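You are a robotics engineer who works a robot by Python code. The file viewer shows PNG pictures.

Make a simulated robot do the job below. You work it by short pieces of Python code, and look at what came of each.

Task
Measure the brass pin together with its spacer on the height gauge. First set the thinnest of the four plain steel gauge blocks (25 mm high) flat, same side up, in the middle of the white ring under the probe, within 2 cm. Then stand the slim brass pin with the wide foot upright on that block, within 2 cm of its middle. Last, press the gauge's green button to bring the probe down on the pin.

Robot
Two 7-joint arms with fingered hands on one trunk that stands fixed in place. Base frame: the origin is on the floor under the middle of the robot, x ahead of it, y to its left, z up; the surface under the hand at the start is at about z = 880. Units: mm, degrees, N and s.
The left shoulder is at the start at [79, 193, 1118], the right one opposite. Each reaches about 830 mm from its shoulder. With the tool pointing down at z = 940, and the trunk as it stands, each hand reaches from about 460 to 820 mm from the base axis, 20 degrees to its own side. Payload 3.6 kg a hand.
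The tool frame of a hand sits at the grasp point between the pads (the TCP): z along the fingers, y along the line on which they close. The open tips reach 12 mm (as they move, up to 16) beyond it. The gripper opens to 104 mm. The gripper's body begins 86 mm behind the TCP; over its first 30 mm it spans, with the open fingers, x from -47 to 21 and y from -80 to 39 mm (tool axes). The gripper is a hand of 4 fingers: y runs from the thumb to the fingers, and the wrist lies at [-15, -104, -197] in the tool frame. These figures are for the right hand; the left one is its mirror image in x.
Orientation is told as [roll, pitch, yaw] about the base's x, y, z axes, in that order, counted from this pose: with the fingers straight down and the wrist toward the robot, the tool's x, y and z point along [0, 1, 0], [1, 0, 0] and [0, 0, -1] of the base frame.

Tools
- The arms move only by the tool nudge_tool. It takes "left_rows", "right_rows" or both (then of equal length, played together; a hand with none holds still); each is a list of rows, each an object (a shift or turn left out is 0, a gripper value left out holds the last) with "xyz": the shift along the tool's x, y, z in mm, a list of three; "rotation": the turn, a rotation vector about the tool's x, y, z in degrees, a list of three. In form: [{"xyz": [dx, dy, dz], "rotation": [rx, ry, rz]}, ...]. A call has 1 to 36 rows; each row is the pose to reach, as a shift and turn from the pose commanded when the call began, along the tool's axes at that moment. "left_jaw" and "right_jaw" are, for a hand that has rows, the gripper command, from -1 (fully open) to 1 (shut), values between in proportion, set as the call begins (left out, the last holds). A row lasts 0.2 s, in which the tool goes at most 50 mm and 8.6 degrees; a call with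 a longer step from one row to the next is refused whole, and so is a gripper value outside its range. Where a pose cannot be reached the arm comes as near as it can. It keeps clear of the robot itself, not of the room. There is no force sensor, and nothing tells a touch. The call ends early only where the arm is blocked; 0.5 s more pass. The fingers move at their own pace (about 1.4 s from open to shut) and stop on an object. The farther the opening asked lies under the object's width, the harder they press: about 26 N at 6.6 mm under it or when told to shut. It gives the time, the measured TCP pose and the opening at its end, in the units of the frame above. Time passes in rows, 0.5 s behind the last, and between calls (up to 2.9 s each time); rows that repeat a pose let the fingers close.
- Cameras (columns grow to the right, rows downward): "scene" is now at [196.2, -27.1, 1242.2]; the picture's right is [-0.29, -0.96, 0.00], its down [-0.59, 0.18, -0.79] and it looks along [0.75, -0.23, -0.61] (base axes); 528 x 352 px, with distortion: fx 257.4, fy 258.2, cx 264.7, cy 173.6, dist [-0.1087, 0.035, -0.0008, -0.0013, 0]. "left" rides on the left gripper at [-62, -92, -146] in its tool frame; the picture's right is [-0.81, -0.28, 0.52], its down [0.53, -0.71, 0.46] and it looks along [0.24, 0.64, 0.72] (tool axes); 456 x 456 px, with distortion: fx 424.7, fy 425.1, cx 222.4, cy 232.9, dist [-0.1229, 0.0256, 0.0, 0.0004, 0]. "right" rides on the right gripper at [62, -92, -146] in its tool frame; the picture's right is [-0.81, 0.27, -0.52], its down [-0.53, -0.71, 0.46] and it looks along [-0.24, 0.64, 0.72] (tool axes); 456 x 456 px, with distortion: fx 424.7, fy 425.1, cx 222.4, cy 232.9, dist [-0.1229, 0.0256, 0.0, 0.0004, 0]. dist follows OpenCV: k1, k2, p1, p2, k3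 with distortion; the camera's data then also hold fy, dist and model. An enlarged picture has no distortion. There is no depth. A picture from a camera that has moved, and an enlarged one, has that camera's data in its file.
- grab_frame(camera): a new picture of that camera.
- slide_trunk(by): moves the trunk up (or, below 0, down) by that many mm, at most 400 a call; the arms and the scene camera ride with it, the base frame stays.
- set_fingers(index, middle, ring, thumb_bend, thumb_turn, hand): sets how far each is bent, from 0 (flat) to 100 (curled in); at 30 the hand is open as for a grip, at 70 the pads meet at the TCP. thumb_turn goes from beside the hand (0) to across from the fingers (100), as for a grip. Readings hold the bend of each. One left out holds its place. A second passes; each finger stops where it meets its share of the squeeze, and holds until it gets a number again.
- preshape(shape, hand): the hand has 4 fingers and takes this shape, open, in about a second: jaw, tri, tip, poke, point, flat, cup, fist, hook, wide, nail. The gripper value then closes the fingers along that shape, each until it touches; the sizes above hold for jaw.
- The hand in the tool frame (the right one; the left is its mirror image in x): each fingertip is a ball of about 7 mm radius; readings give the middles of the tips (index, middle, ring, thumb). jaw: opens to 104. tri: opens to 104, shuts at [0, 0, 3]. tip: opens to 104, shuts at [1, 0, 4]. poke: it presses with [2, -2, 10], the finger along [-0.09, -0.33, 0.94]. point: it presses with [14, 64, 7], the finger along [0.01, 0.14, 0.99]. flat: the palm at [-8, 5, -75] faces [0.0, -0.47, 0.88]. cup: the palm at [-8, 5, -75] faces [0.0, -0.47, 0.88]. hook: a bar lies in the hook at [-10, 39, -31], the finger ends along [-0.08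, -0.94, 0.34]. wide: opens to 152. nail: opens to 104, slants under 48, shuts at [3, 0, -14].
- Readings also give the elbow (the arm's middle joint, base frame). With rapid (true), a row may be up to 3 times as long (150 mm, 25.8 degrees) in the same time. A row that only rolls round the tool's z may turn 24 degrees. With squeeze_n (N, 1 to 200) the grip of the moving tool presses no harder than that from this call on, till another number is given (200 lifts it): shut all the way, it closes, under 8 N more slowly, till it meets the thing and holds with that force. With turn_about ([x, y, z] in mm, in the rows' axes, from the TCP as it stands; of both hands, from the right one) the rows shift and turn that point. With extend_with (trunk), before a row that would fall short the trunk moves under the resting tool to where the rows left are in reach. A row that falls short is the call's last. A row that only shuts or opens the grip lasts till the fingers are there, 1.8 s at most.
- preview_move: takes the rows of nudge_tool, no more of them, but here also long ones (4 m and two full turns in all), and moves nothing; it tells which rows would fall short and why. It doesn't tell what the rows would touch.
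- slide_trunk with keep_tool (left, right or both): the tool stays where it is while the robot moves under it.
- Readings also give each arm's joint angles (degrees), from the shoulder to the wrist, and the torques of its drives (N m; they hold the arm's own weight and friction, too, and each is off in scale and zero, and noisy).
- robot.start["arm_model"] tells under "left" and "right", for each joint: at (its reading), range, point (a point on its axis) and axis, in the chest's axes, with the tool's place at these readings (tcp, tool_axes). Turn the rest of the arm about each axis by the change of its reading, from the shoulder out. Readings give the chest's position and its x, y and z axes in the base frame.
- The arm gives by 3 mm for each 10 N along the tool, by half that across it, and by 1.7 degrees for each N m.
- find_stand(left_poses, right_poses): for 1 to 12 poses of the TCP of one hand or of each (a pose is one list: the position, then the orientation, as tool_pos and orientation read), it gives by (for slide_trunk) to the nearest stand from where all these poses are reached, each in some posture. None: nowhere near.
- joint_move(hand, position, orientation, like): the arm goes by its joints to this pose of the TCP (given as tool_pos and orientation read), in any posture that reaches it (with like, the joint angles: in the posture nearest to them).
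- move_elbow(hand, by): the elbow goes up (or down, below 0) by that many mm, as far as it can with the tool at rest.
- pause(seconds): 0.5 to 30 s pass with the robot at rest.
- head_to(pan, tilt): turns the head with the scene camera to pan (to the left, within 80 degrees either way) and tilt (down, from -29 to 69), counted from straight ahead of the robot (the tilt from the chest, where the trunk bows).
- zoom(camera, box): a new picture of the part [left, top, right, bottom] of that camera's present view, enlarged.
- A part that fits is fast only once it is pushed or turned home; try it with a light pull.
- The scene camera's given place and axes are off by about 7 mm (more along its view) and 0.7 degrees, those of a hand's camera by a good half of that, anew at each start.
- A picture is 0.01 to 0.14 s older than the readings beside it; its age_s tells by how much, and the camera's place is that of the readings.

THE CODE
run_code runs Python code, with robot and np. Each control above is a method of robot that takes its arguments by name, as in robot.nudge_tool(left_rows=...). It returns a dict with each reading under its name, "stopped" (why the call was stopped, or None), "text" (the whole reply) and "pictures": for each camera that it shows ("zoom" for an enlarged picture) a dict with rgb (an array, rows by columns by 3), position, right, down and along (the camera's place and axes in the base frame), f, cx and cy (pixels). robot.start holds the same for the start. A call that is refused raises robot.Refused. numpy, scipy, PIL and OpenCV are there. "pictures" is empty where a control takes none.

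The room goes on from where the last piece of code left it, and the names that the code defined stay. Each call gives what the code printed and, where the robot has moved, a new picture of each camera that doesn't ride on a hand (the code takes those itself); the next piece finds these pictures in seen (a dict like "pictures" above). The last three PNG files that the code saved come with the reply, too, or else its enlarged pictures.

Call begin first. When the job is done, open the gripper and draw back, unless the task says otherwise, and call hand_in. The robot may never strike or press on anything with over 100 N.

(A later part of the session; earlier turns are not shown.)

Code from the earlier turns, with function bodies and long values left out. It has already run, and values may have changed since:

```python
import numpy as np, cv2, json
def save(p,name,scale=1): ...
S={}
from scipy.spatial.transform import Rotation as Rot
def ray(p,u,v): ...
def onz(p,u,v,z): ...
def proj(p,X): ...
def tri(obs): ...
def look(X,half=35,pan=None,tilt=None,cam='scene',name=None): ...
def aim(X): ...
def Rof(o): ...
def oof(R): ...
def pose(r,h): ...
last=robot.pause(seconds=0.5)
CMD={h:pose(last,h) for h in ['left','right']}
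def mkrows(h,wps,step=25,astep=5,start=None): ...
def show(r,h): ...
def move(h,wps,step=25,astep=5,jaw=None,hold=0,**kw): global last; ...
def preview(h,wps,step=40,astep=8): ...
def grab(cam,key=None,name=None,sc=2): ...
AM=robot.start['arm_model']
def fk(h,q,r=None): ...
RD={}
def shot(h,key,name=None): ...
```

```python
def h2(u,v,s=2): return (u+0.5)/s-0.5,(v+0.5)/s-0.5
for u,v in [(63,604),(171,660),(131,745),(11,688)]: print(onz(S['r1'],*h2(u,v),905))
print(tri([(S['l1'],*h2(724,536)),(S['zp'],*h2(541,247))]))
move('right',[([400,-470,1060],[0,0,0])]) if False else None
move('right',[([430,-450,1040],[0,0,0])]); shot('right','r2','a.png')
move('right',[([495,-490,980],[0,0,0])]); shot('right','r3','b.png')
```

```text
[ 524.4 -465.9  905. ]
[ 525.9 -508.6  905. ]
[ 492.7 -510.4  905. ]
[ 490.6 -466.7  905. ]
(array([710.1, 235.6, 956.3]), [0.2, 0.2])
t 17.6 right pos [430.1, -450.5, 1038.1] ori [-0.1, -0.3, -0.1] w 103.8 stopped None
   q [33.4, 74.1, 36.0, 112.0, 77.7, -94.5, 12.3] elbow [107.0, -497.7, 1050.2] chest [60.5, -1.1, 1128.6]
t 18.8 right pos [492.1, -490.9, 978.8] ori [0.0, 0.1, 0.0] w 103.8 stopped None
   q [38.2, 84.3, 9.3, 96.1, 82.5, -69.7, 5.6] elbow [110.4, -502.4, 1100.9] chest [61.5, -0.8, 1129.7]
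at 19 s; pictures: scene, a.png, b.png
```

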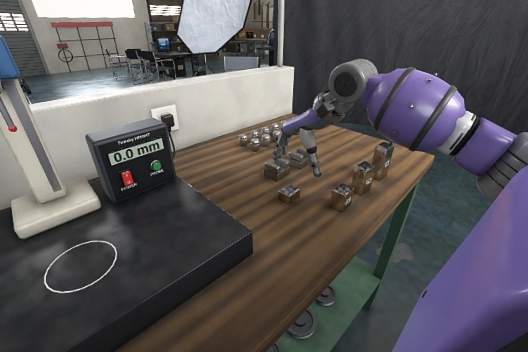

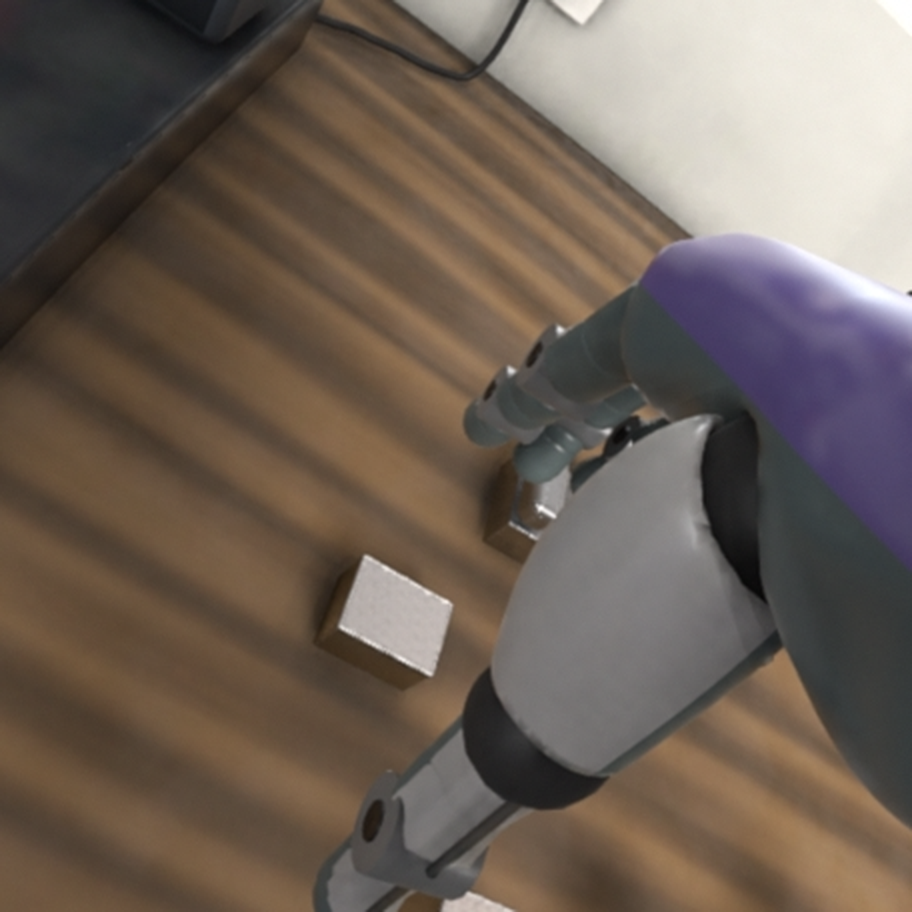

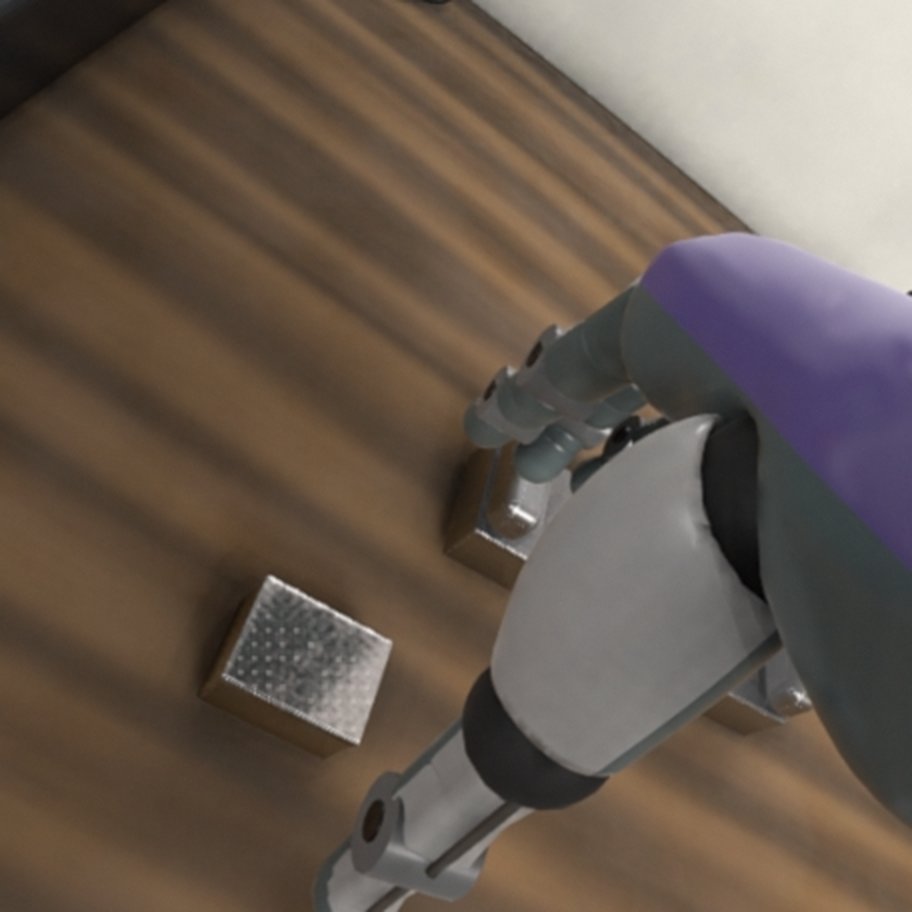

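```python
c1=[(63,604),(171,660),(131,745),(11,688)]
c2=[(365,555),(453,604),(433,676),(337,626)]
c3=[(269,576),(392,642),(359,744),(222,677)]
for a,b,c in zip(c1,c2,c3): print(tri([(S['r1'],*h2(*a)),(S['r2'],*h2(*b)),(S['r3'],*h2(*c))]))
print('bottom',tri([(S['r2'],*h2(315,642)),(S['r3'],*h2(200,696)),(S['r1'],*h2(6,704))]),tri([(S['r2'],*h2(403,690)),(S['r3'],*h2(324,757))]))
last=robot.pause(seconds=0.5); show(last,'right')
shot('right','r4','a.png')
print(S['r3']['position'],S['r4']['position'])
# check fingertips in picture
p,R=pose(last,'right')
print(proj(S['r4'],[p+R@np.array(t) for t in last['right_fingertips']])*2+0.5)
print(proj(S['s1'],[[0,0,0]]))
sc=grab('scene','s2'); print(proj(sc,[p+R@np.array(t) for t in last['right_fingertips']]))
S['z2']=look(p,40,name='b.png'); print(proj(S['z2'],[p+R@np.array(t) for t in last['right_fingertips']])*2+0.5)
```

```text
(array([ 524.6, -465.8,  903.5]), [0.3, 0.6, 1.0])
(array([ 525.4, -508.6,  905.3]), [0.4, 0.6, 1.0])
(array([ 492.2, -510.5,  904.1]), [0.6, 0.5, 1.1])
(array([ 490.4, -466.6,  903.7]), [0.5, 0.5, 1.0])
bottom (array([ 490.9, -467. ,  881.7]), [0.8, 1.1, 0.4]) (array([ 488.2, -506.5,  889.9]), [0.2, 0.2])
t 19.3 right pos [492.1, -491.2, 979.0] ori [0.0, 0.0, 0.0] w 103.8 stopped None
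   q [38.0, 84.0, 9.9, 96.2, 82.2, -69.9, 5.5] elbow [110.4, -503.7, 1096.5] chest [61.7, -0.8, 1129.6]
[ 401.  -430.1 1126. ] [ 400.8 -430.4 1126.1]
[[475.9 430.1]
 [527.2 464.9]
 [584.9 489.7]
 [335.6 905. ]]
[[ 328.8 1198.2]]
[[276.6 158.7]
 [281.  156.7]
 [285.3 153.1]
 [318.  174.7]]
[[344.4 309.7]
 [382.9 292.3]
 [420.2 261.3]
 [705.7 448.7]]
at 19 s; pictures: scene, a.png, b.png
```

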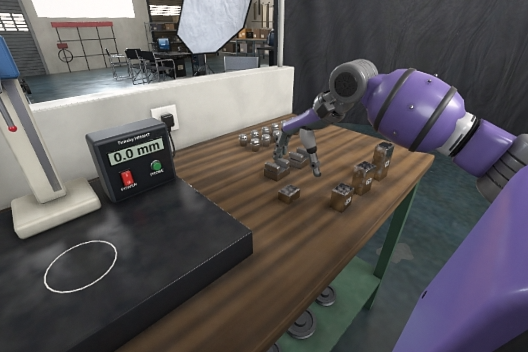

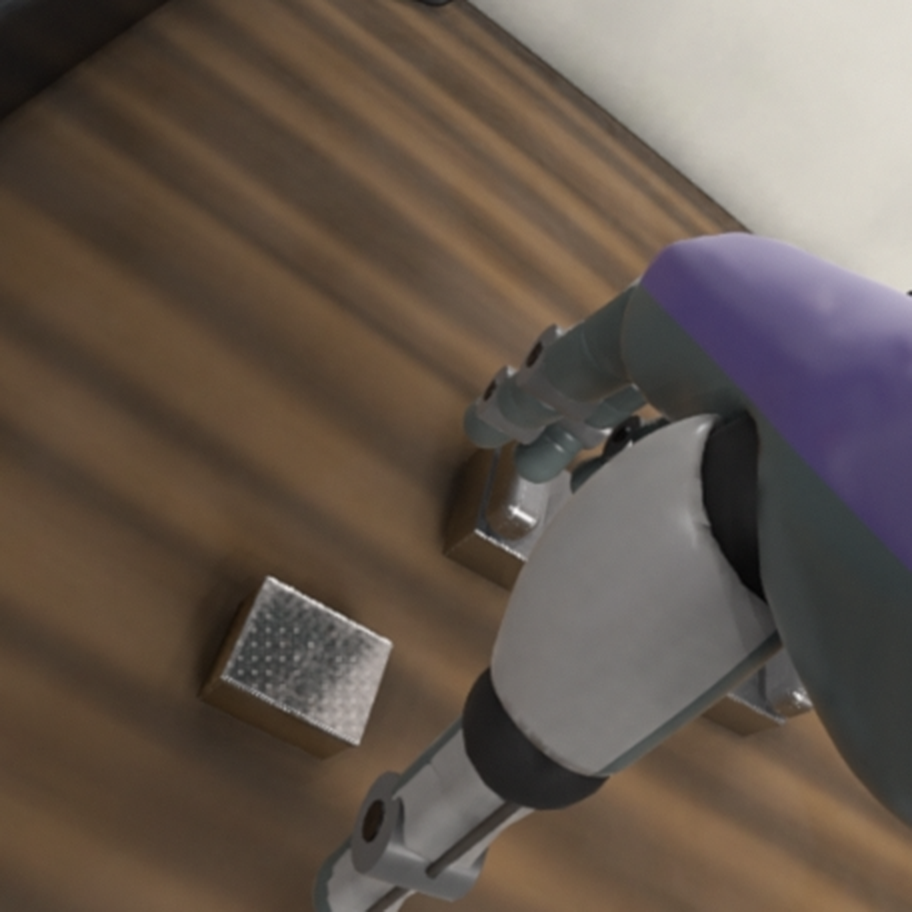

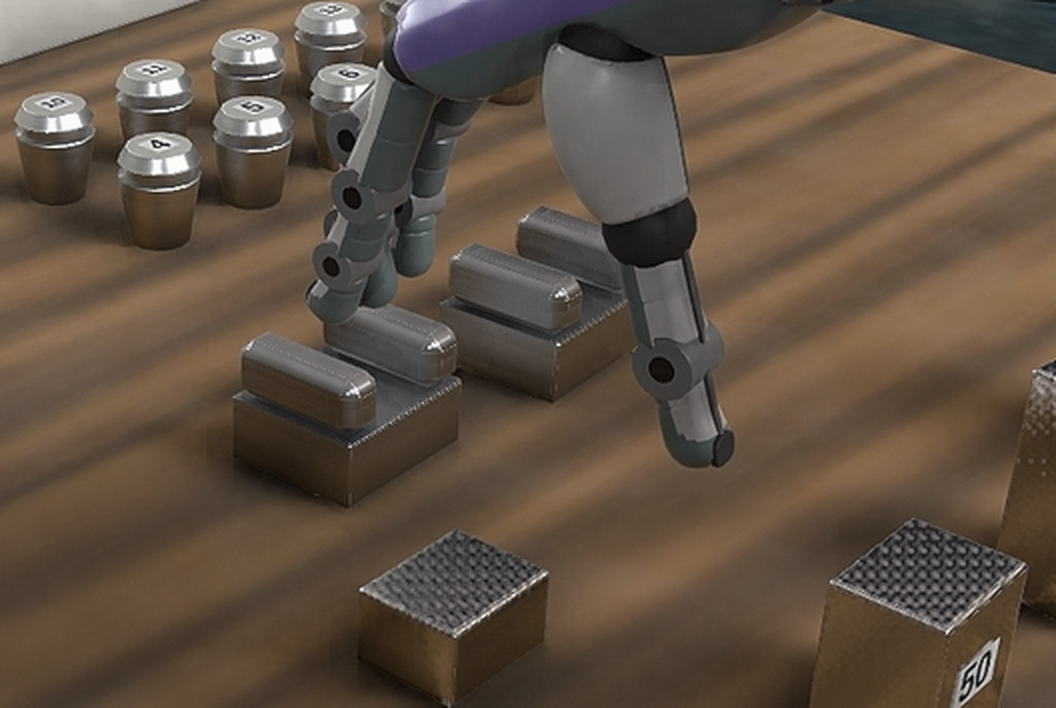

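```python
def sync(h):
    CMD[h]=pose(last,h)
last=robot.preshape(shape='tri',hand='right'); print(last['right_fingertips'],last['right_bend'],last['right_gripper_width'])
sync('right')
move('right',[([506,-486,950],[0,0,2])],step=15,jaw=-0.35,hold=3)
print(last['right_fingertips'],last['right_bend'])
shot('right','r5','a.png'); S['z3']=look([506,-487,920],40,name='b.png')
```

```text
[[7.9, 58.1, 2.2], [-8.4, 59.5, 4.7], [-24.7, -6.5, -48.6], [-0.1, -60.2, 2.9]] [31.0, 30.0, 91.0, 30.0, 97.0] 102.0
t 21.5 right pos [509.6, -486.3, 949.0] ori [-0.1, 0.0, 1.8] w 71.0 stopped None
   q [52.0, 80.4, -5.8, 93.8, 79.8, -68.4, 3.2] elbow [122.8, -500.0, 1077.5] chest [62.4, -1.6, 1127.4]
[[8.3, 41.9, 2.9], [-8.8, 42.7, 3.9], [-24.7, -7.2, -54.6], [0.6, -42.8, 2.8]] [43.0, 43.0, 95.0, 43.0, 99.0]
at 22 s; pictures: scene, a.png, b.png
```

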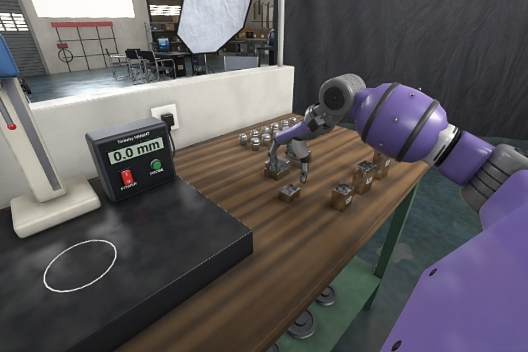

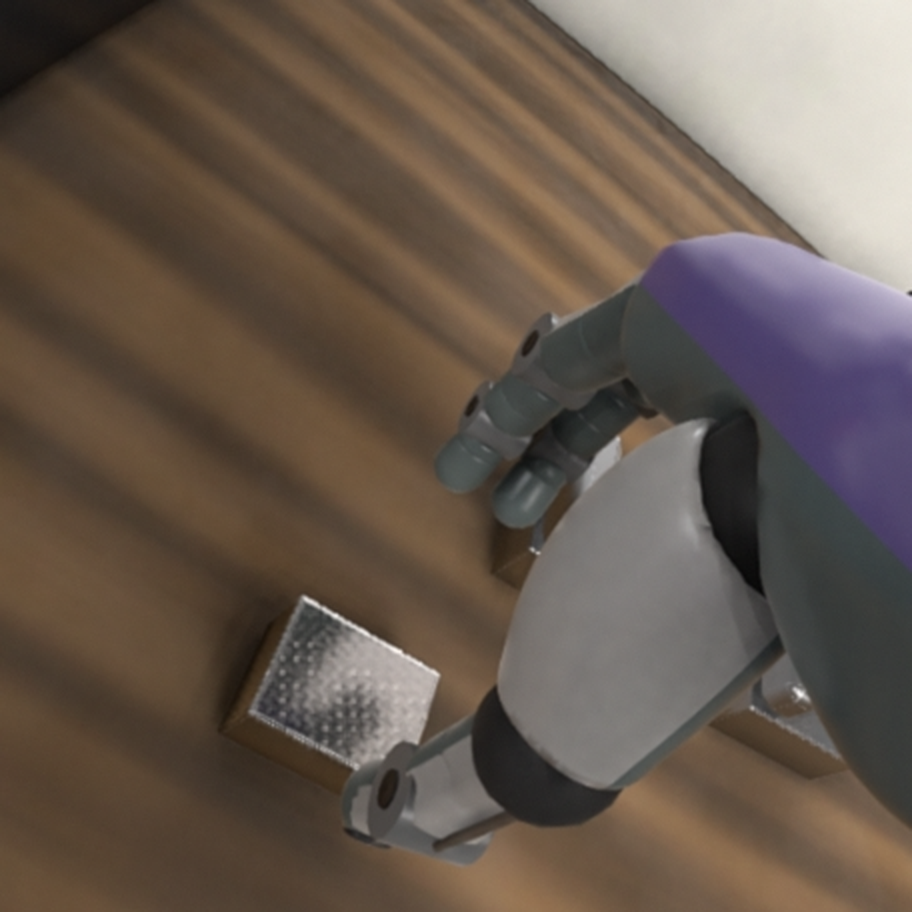

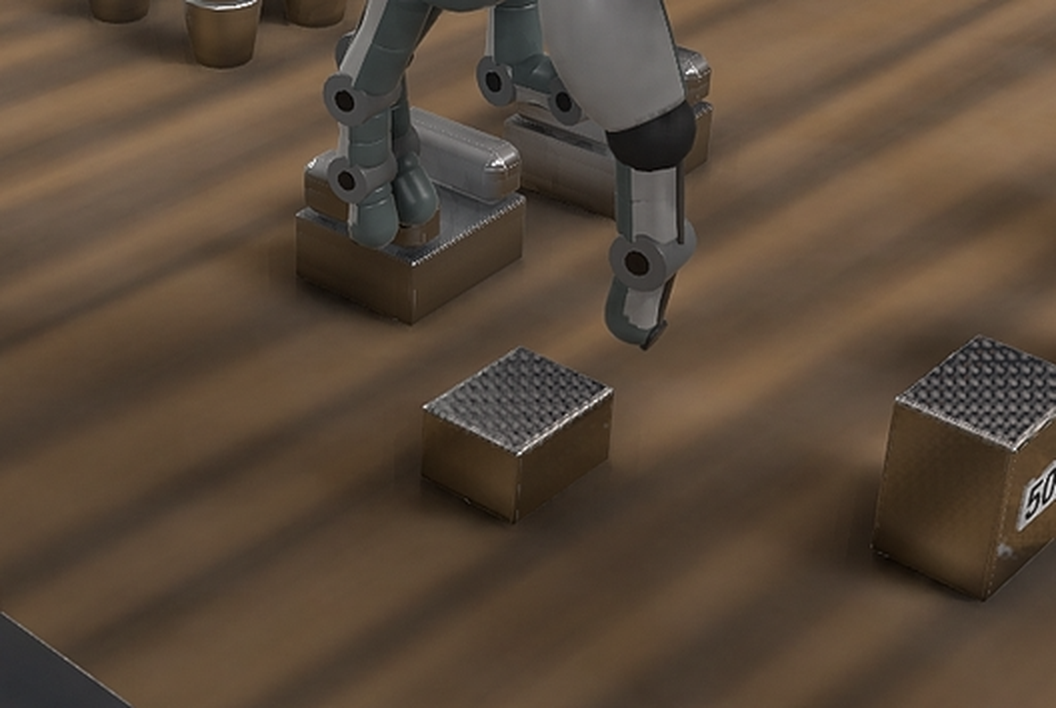

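```python
sync('right')
move('right',[([506,-487,920],[0,0,2])],step=10,hold=2)
sync('right')
move('right',[([506,-487,898],[0,0,2])],step=6,hold=2)
shot('right','r6','a.png'); S['z4']=look([506,-487,910],30,name='b.png')
p,R=pose(last,'right');print([p+R@np.array(t) for t in last['right_fingertips']])
```

```text
t 22.6 right pos [505.8, -487.2, 922.8] ori [0.0, 0.2, 2.3] w 71.2 stopped None
   q [41.9, 82.3, -2.1, 94.5, 81.3, -61.8, 2.7] elbow [113.2, -502.7, 1080.1] chest [62.4, -1.6, 1127.4]
t 24.2 right pos [506.0, -487.0, 896.0] ori [-0.1, -0.4, 2.0] w 71.2 stopped None
   q [38.0, 82.4, -3.1, 94.7, 80.4, -56.5, 3.7] elbow [110.2, -502.6, 1077.2] chest [62.8, 0.3, 1127.2]
[array([ 547.6, -477.2,  893.4]), array([ 549. , -494.3,  892.4]), array([ 499.3, -511.9,  950.6]), array([ 463.6, -488.5,  892.7])]
at 24 s; pictures: scene, a.png, b.png
```

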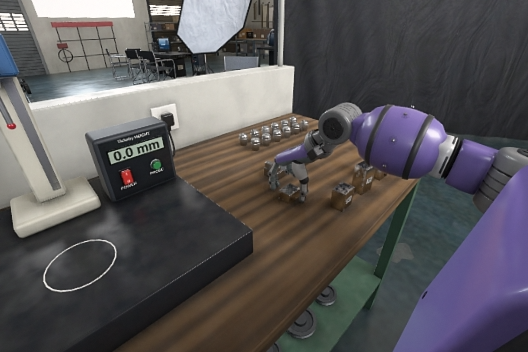

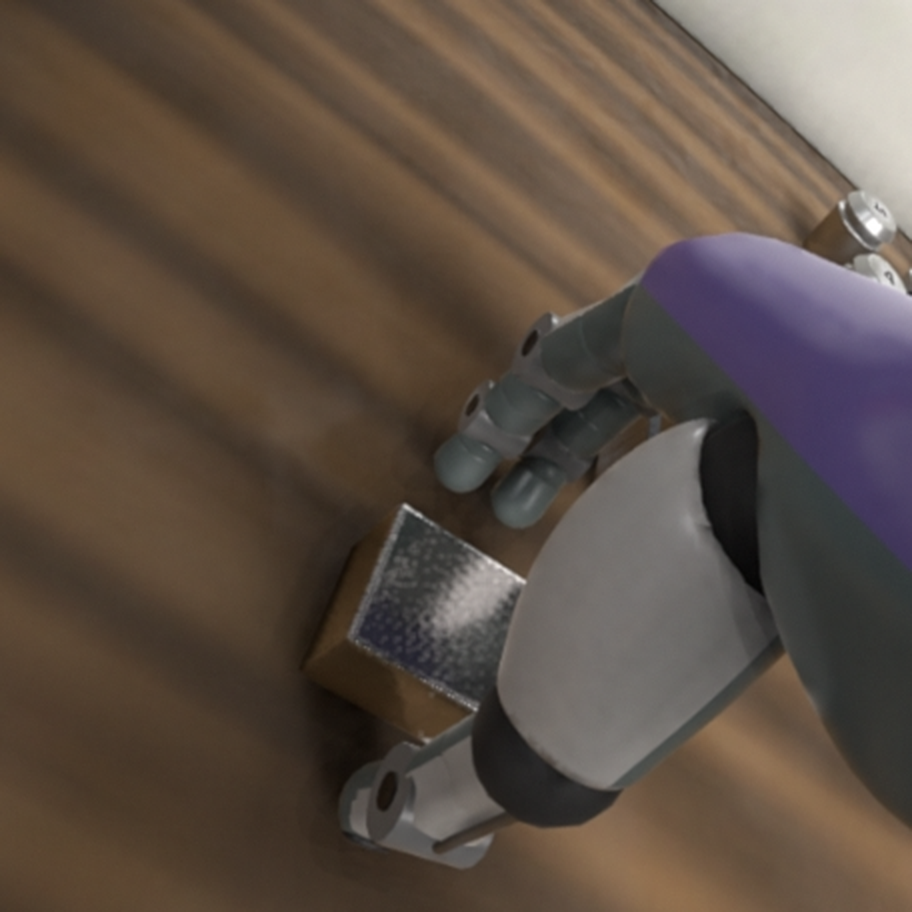

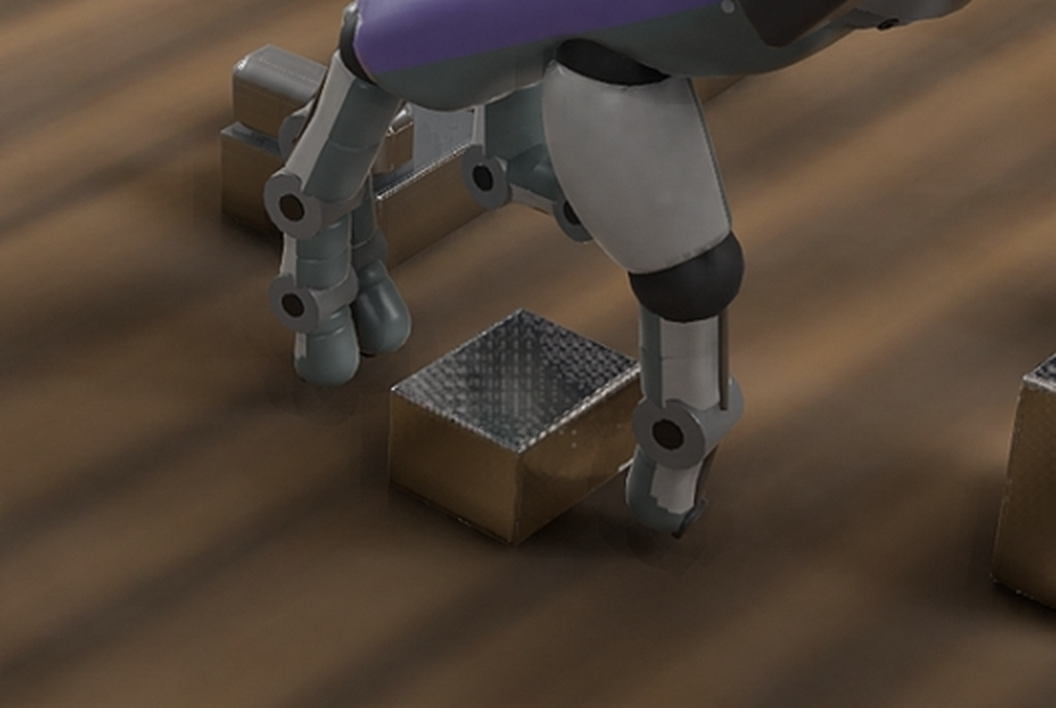

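```python
sync('right')
r=robot.nudge_tool(right_rows=[{}]*4,right_jaw=1,squeeze_n=20); last=r; show(r,'right'); print(r['right_fingertips'],r['right_bend'])
last=robot.pause(seconds=0.5); show(last,'right'); print(last['right_fingertips'])
shot('right','r7','a.png'); S['z5']=look([506,-487,910],30,name='b.png')
```

```text
t 27.2 right pos [506.1, -487.0, 895.7] ori [-0.1, -0.5, 2.0] w 26.1 stopped None
   q [37.9, 82.4, -3.0, 94.7, 80.4, -56.4, 3.7] elbow [110.2, -502.6, 1077.2] chest [62.8, 0.3, 1127.2]
[[9.0, 19.3, 4.4], [-8.7, 18.8, 3.5], [-24.5, -6.6, -65.3], [0.2, -24.9, 3.1]] [61.0, 61.0, 100.0, 56.0, 100.0]
t 27.7 right pos [506.1, -487.0, 895.7] ori [-0.1, -0.5, 2.0] w 26.1 stopped None
   q [37.9, 82.4, -3.0, 94.7, 80.4, -56.4, 3.7] elbow [110.2, -502.6, 1077.2] chest [62.8, 0.3, 1127.2]
[[9.0, 19.3, 4.4], [-8.7, 18.8, 3.5], [-25.0, -5.5, -66.1], [0.2, -24.9, 3.1]]
at 28 s; pictures: scene, a.png, b.png
```

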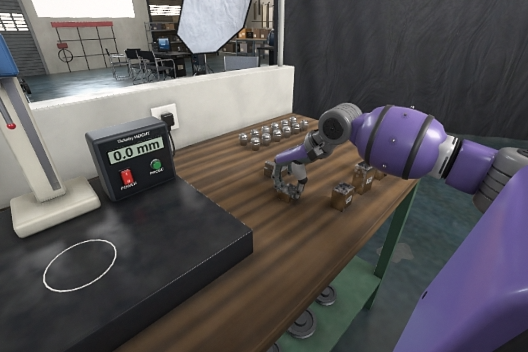

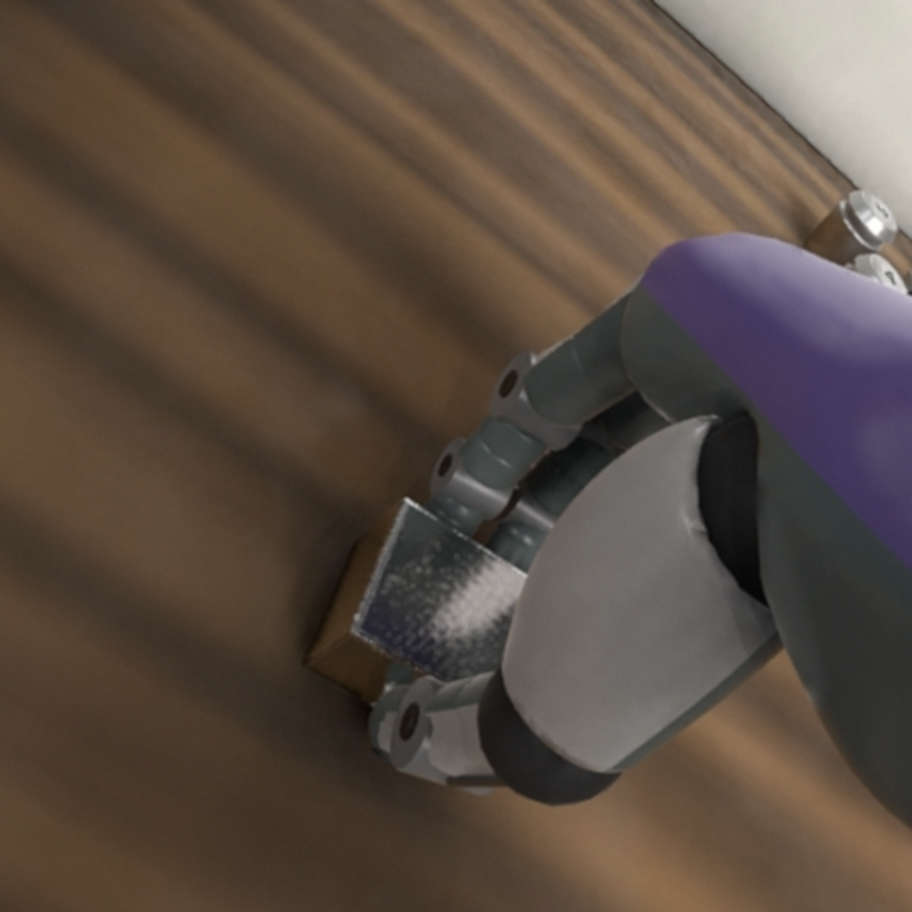

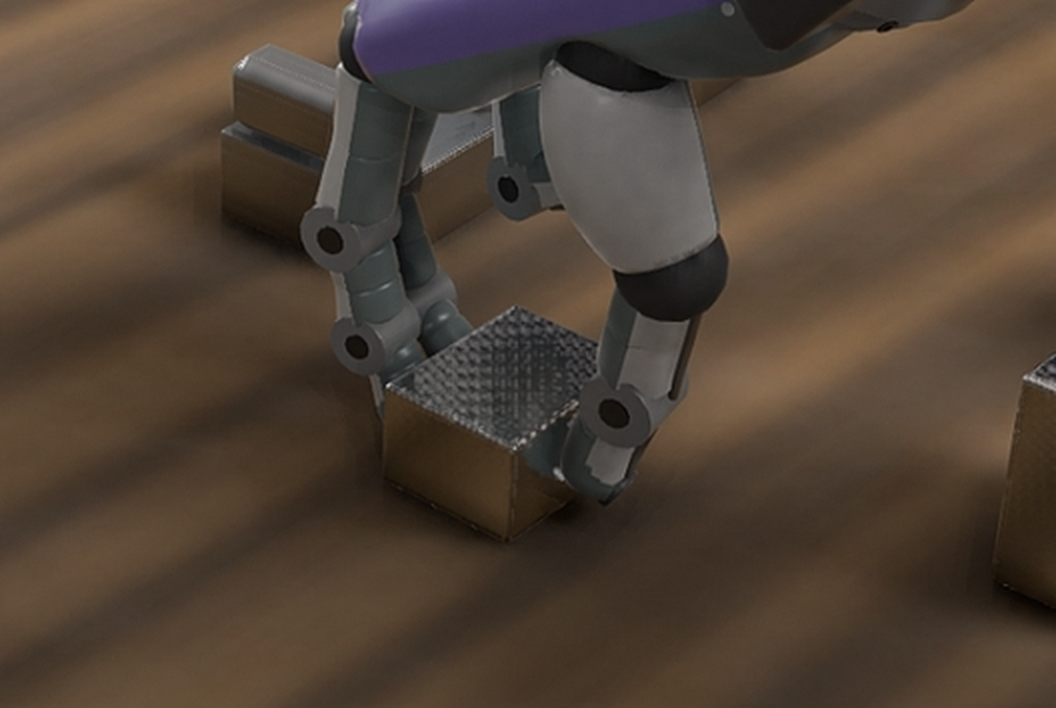

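```python
sync('right'); GRIP=pose(last,'right')
move('right',[([506,-487,915],[0,-0.5,2])],step=5,hold=1)
print(last['right_fingertips'])
move('right',[([506,-487,990],[0,-0.5,2])],step=12,hold=2)
print(last['right_fingertips'])
shot('right','r8','a.png'); S['z6']=look([506,-487,990],30,name='b.png')
preview('right',[([540,-300,990],[0,-0.5,2]),([565,-49,990],[0,-0.5,2]),([565,-49,947],[0,-0.5,2])])
```

```text
t 28.8 right pos [507.0, -485.3, 916.5] ori [0.3, -0.2, 2.1] w 25.4 stopped None
   q [41.1, 83.3, -3.3, 94.9, 81.8, -59.6, 3.9] elbow [112.2, -501.7, 1081.0] chest [63.0, 0.2, 1127.2]
[[9.0, 19.3, 4.4], [-8.7, 18.8, 3.5], [-25.0, -5.5, -66.1], [0.2, -24.9, 3.1]]
t 30.7 right pos [506.1, -484.9, 991.0] ori [0.3, -0.2, 2.1] w 25.4 stopped None
   q [61.6, 80.1, -7.6, 93.3, 80.4, -75.7, 3.0] elbow [132.9, -499.3, 1079.8] chest [63.0, 0.1, 1127.2]
[[9.0, 19.3, 4.4], [-8.7, 18.8, 3.5], [-25.0, -5.5, -66.1], [0.2, -24.9, 3.1]]
every row is in reach
right fingertips at the last pose, as now bent (base frame): [[584.0, -38.0, 946.0], [584.0, -56.0, 946.0], [560.0, -73.0, 1016.0], [540.0, -49.0, 947.0]]
at 31 s; pictures: scene, a.png, b.png
```

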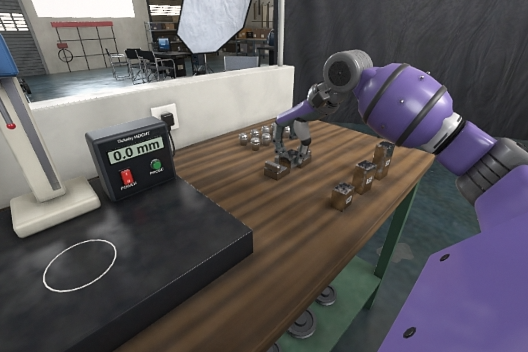

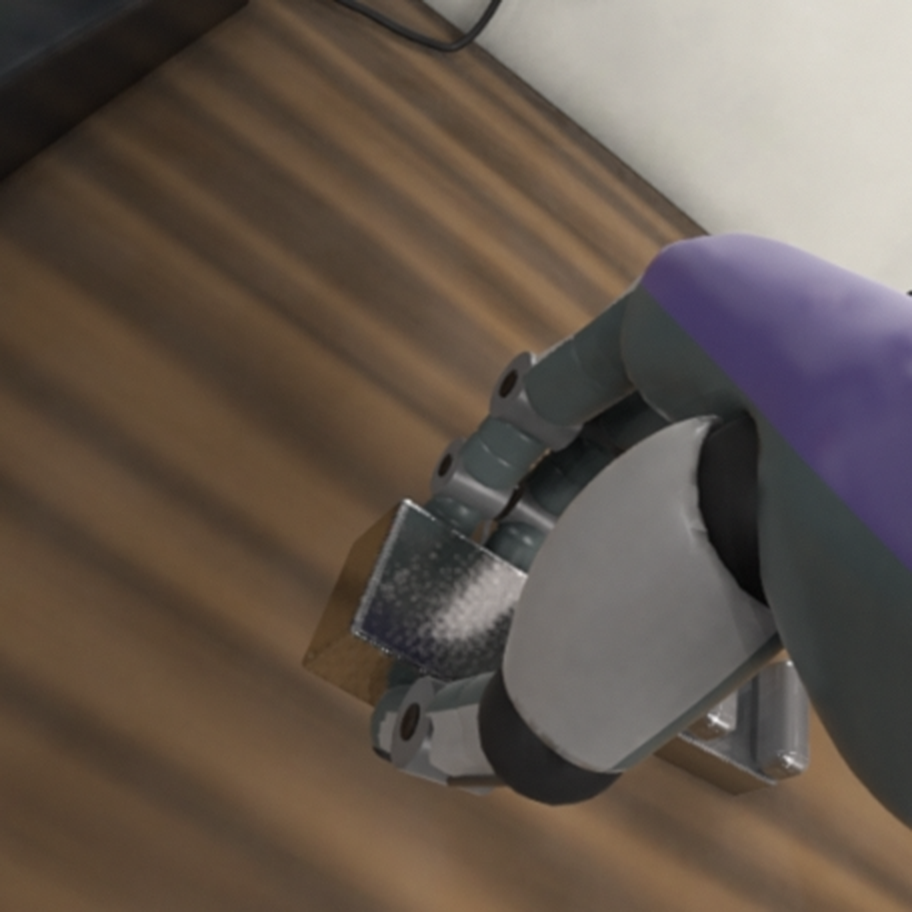

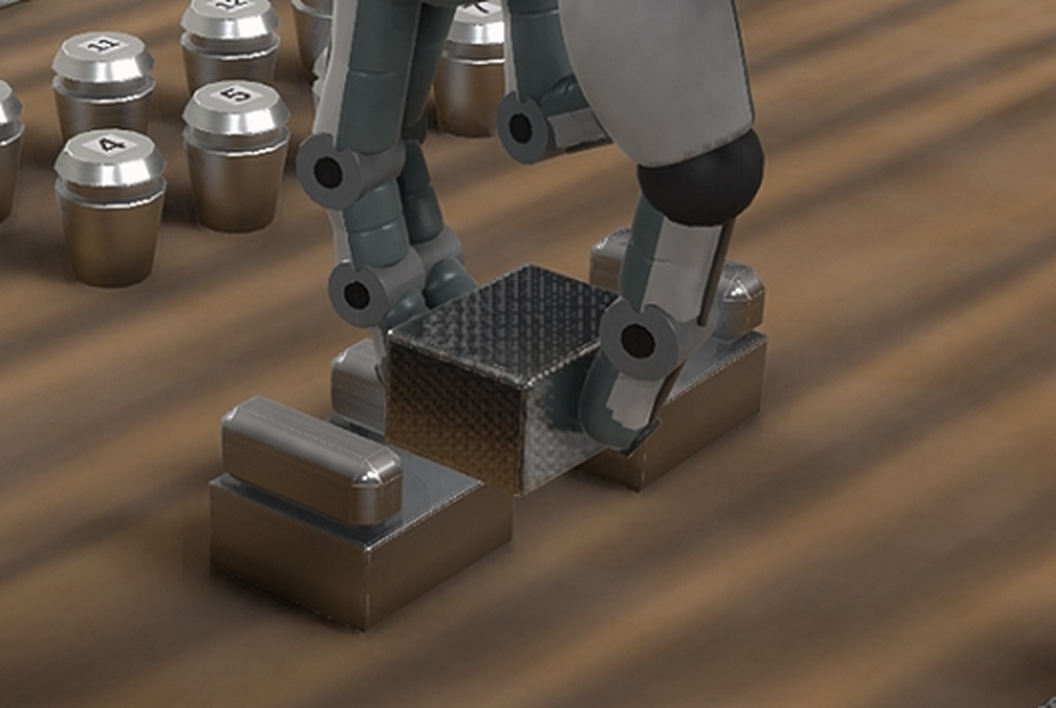

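```python
sync('right')
move('right',[([520,-300,990],[0,-0.5,2]),([510,-160,990],[0,-0.5,2])],step=20,hold=2)
shot('right','r9','a.png')
robot.head_to(pan=-12,tilt=25); grab('scene','s3','b.png')
```

```text
t 34.9 right pos [510.7, -160.3, 990.2] ori [-0.2, -0.5, 1.9] w 25.3 stopped None
   q [94.5, 44.8, -42.8, 124.3, 52.5, -104.5, 54.1] elbow [296.4, -397.5, 1031.1] chest [61.7, 0.6, 1129.8]
at 36 s; pictures: scene, a.png, b.png
```

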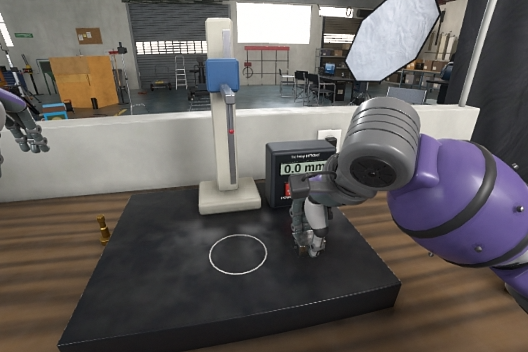

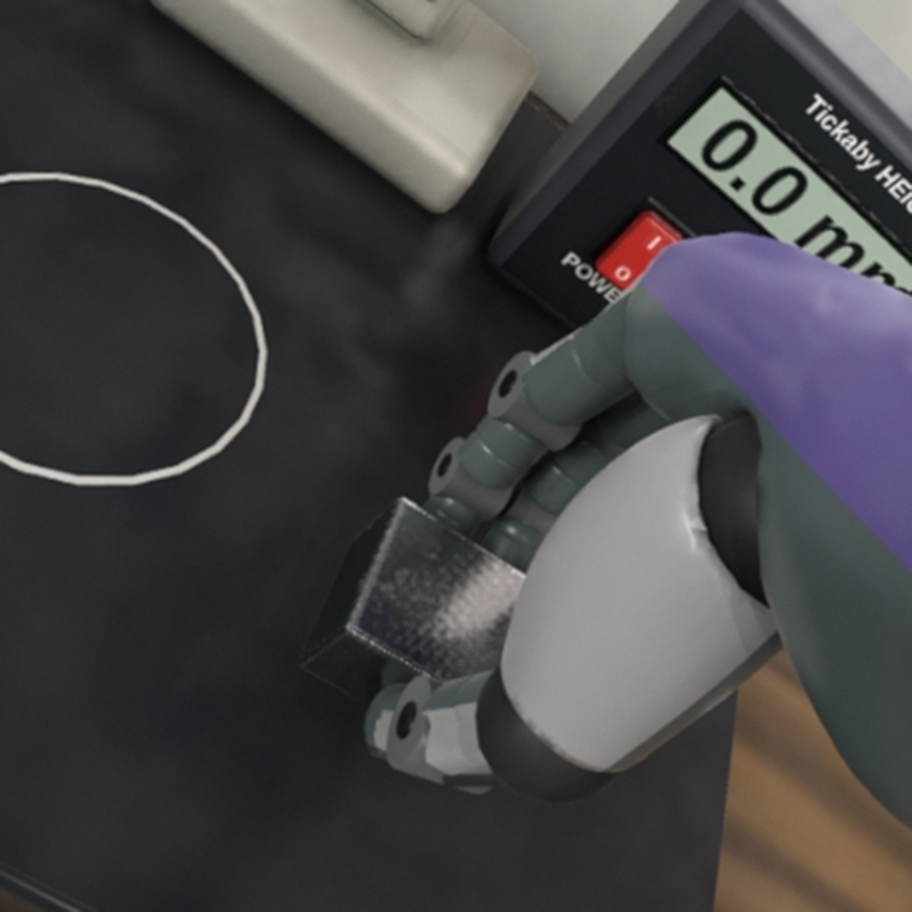

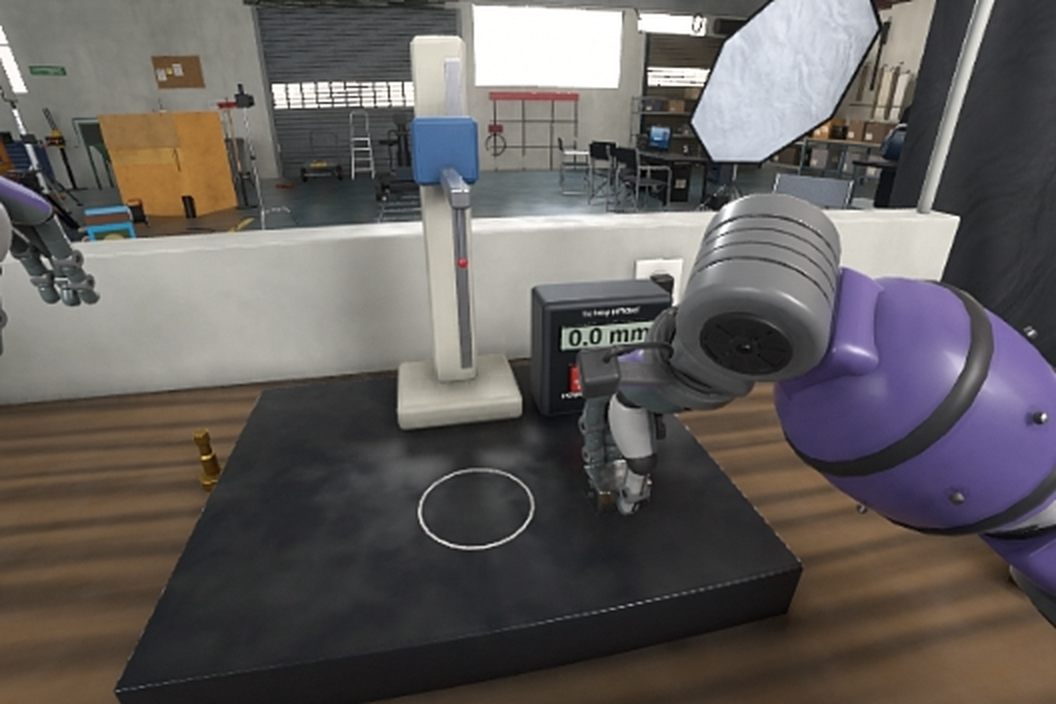

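```python
sync('right')
move('right',[([505,-70,985],[0,-0.5,2])],step=20,hold=3)
shot('right','r10','a.png')
def ringpts(p,C=(568,-49,932),rad=(35,70),thr=150):
    g=p['rgb'].astype(float); m=(g.min(2)>thr)
    vs,us=np.nonzero(m); out=[]
    f=p['f']; fy=p.get('fy',f)
    pts=np.stack([us,vs],1).astype(float)
    if 'dist' in p:
        K=np.array([[f,0,p['cx']],[0,fy,p['cy']],[0,0,1.]])
        xy=cv2.undistortPointsIter(pts[:,None],K,np.array(p['dist'],float),None,None,(3,50,1e-9))[:,0]
    else: xy=(pts-[p['cx'],p['cy']])/f
    d=xy[:,:1]*p['right']+xy[:,1:]*p['down']+p['along']
    X=p['position']+d*((C[2]-p['position'][2])/d[:,2:])
    rr=np.hypot(X[:,0]-C[0],X[:,1]-C[1]); k=(rr>rad[0])&(rr<rad[1])&(d[:,2]<0)
    return d[k],pts[k]
from scipy.optimize import least_squares
def fitring(keys,z=None,**kw):
    D=[(S[k]['position'],ringpts(S[k],**kw)[0]) for k in keys]
    def res(x):
        zz=x[3] if z is None else z
        o=[]
        for pos,d in D:
            X=pos+d*((zz-pos[2])/d[:,2:]); o.append((np.hypot(X[:,0]-x[0],X[:,1]-x[1])-x[2])/np.sqrt(len(d))*10)
        return np.concatenate(o)
    s=least_squares(res,[568,-49,50,932],loss='soft_l1',f_scale=0.5); return s.x,[len(d) for _,d in D]
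for k in ['r9','r10','s0','L','C','s3']:
    print(k,fitring([k],z=930),fitring([k],z=940))
print(fitring(['r9','r10']))
```

```text
t 37.9 right pos [504.7, -71.1, 981.5] ori [0.3, -0.6, 1.9] w 25.3 stopped None
   q [107.9, 35.3, -61.8, 122.4, 52.6, -103.4, 70.2] elbow [345.4, -354.8, 1065.1] chest [63.6, 0.3, 1127.1]
r9 (array([572.5, -48.7,  53.5, 932. ]), [935]) (array([564.9, -51.3,  50.9, 932. ]), [935])
r10 (array([573.7, -53. ,  53. , 932. ]), [926]) (array([565.5, -51. ,  50.3, 932. ]), [926])
s0 (array([579.1, -49.4,  52.8, 932. ]), [154]) (array([566.8, -48.7,  51.1, 932. ]), [154])
L (array([576. , -50.4,  52.5, 932. ]), [179]) (array([563.7, -47.5,  50.8, 932. ]), [179])
C (array([575.5, -48.8,  52.5, 932. ]), [178]) (array([565.1, -47.4,  51. , 932. ]), [178])
s3 (array([577.5, -49. ,  52.7, 932. ]), [139]) (array([566.4, -48.1,  51.2, 932. ]), [139])
(array([565.7, -51.4,  50.8, 939.4]), [935, 926])
at 38 s; pictures: scene, a.png
```

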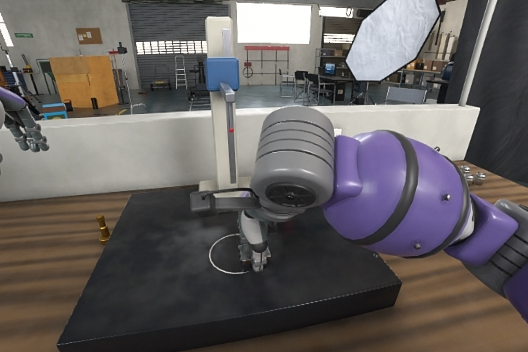

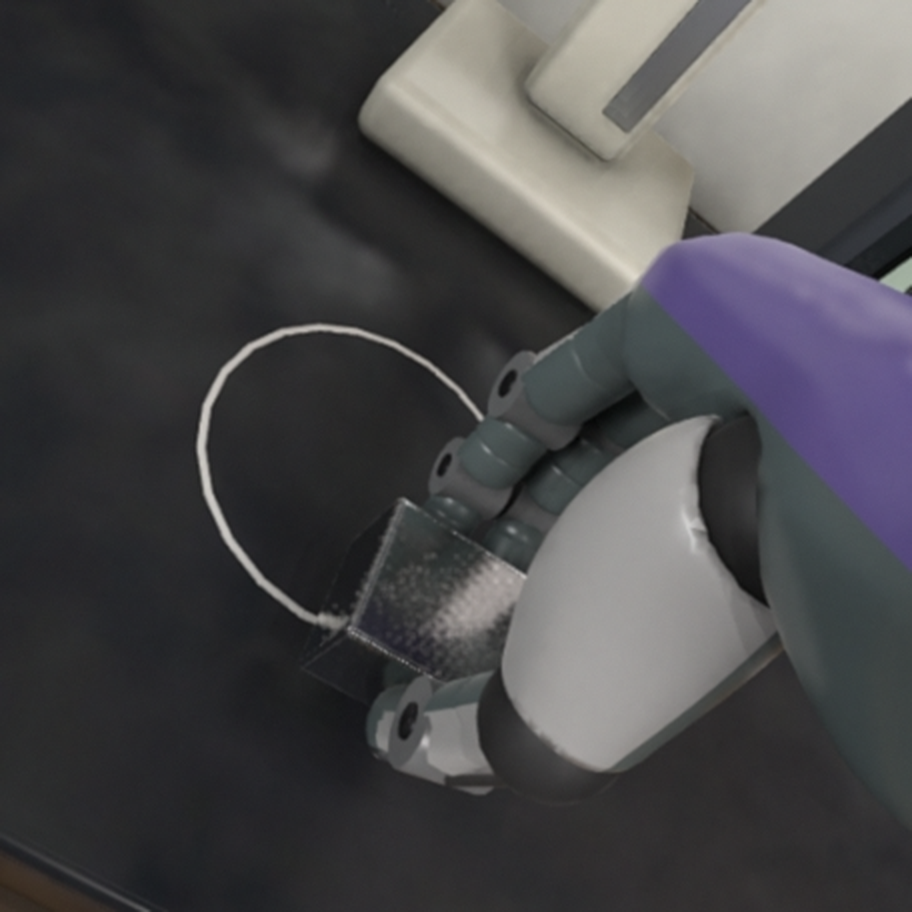

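```python
for u,v in [(406,500),(352,631)]: print(onz(S['r7'],*h2(u,v),904.5))
for u,v in [(405,505),(349,638)]: print(onz(S['r6'],*h2(u,v),904.5))
sync('right')
move('right',[([530,-55,972],[0,-0.5,2]),([563,-50,969],[0,-0.5,2])],step=12,hold=3)
shot('right','r11','a.png'); print(fitring(['r11'],z=940),fitring(['r9','r10','r11']))
zt=last['right_tool_pos'][2]+8.8
S['z7']=look([563,-50,960],50,name='b.png')
shot('left','l2','c.png')
```

```text
[ 524.  -466.2  904.5]
[ 490.6 -467.3  904.5]
[ 522.9 -466.6  904.5]
[ 489.1 -467.4  904.5]
t 39.8 right pos [562.6, -50.1, 971.7] ori [-0.1, -0.5, 1.9] w 25.3 stopped None
   q [108.4, 28.8, -64.2, 107.9, 48.2, -97.8, 63.8] elbow [361.0, -320.6, 1065.8] chest [63.6, 0.2, 1127.1]
(array([564.2, -53.1,  50.9, 932. ]), [3733]) (array([562.7, -51.6,  50.2, 942.9]), [935, 926, 3733])
at 40 s; pictures: scene, a.png, b.png, c.png
```

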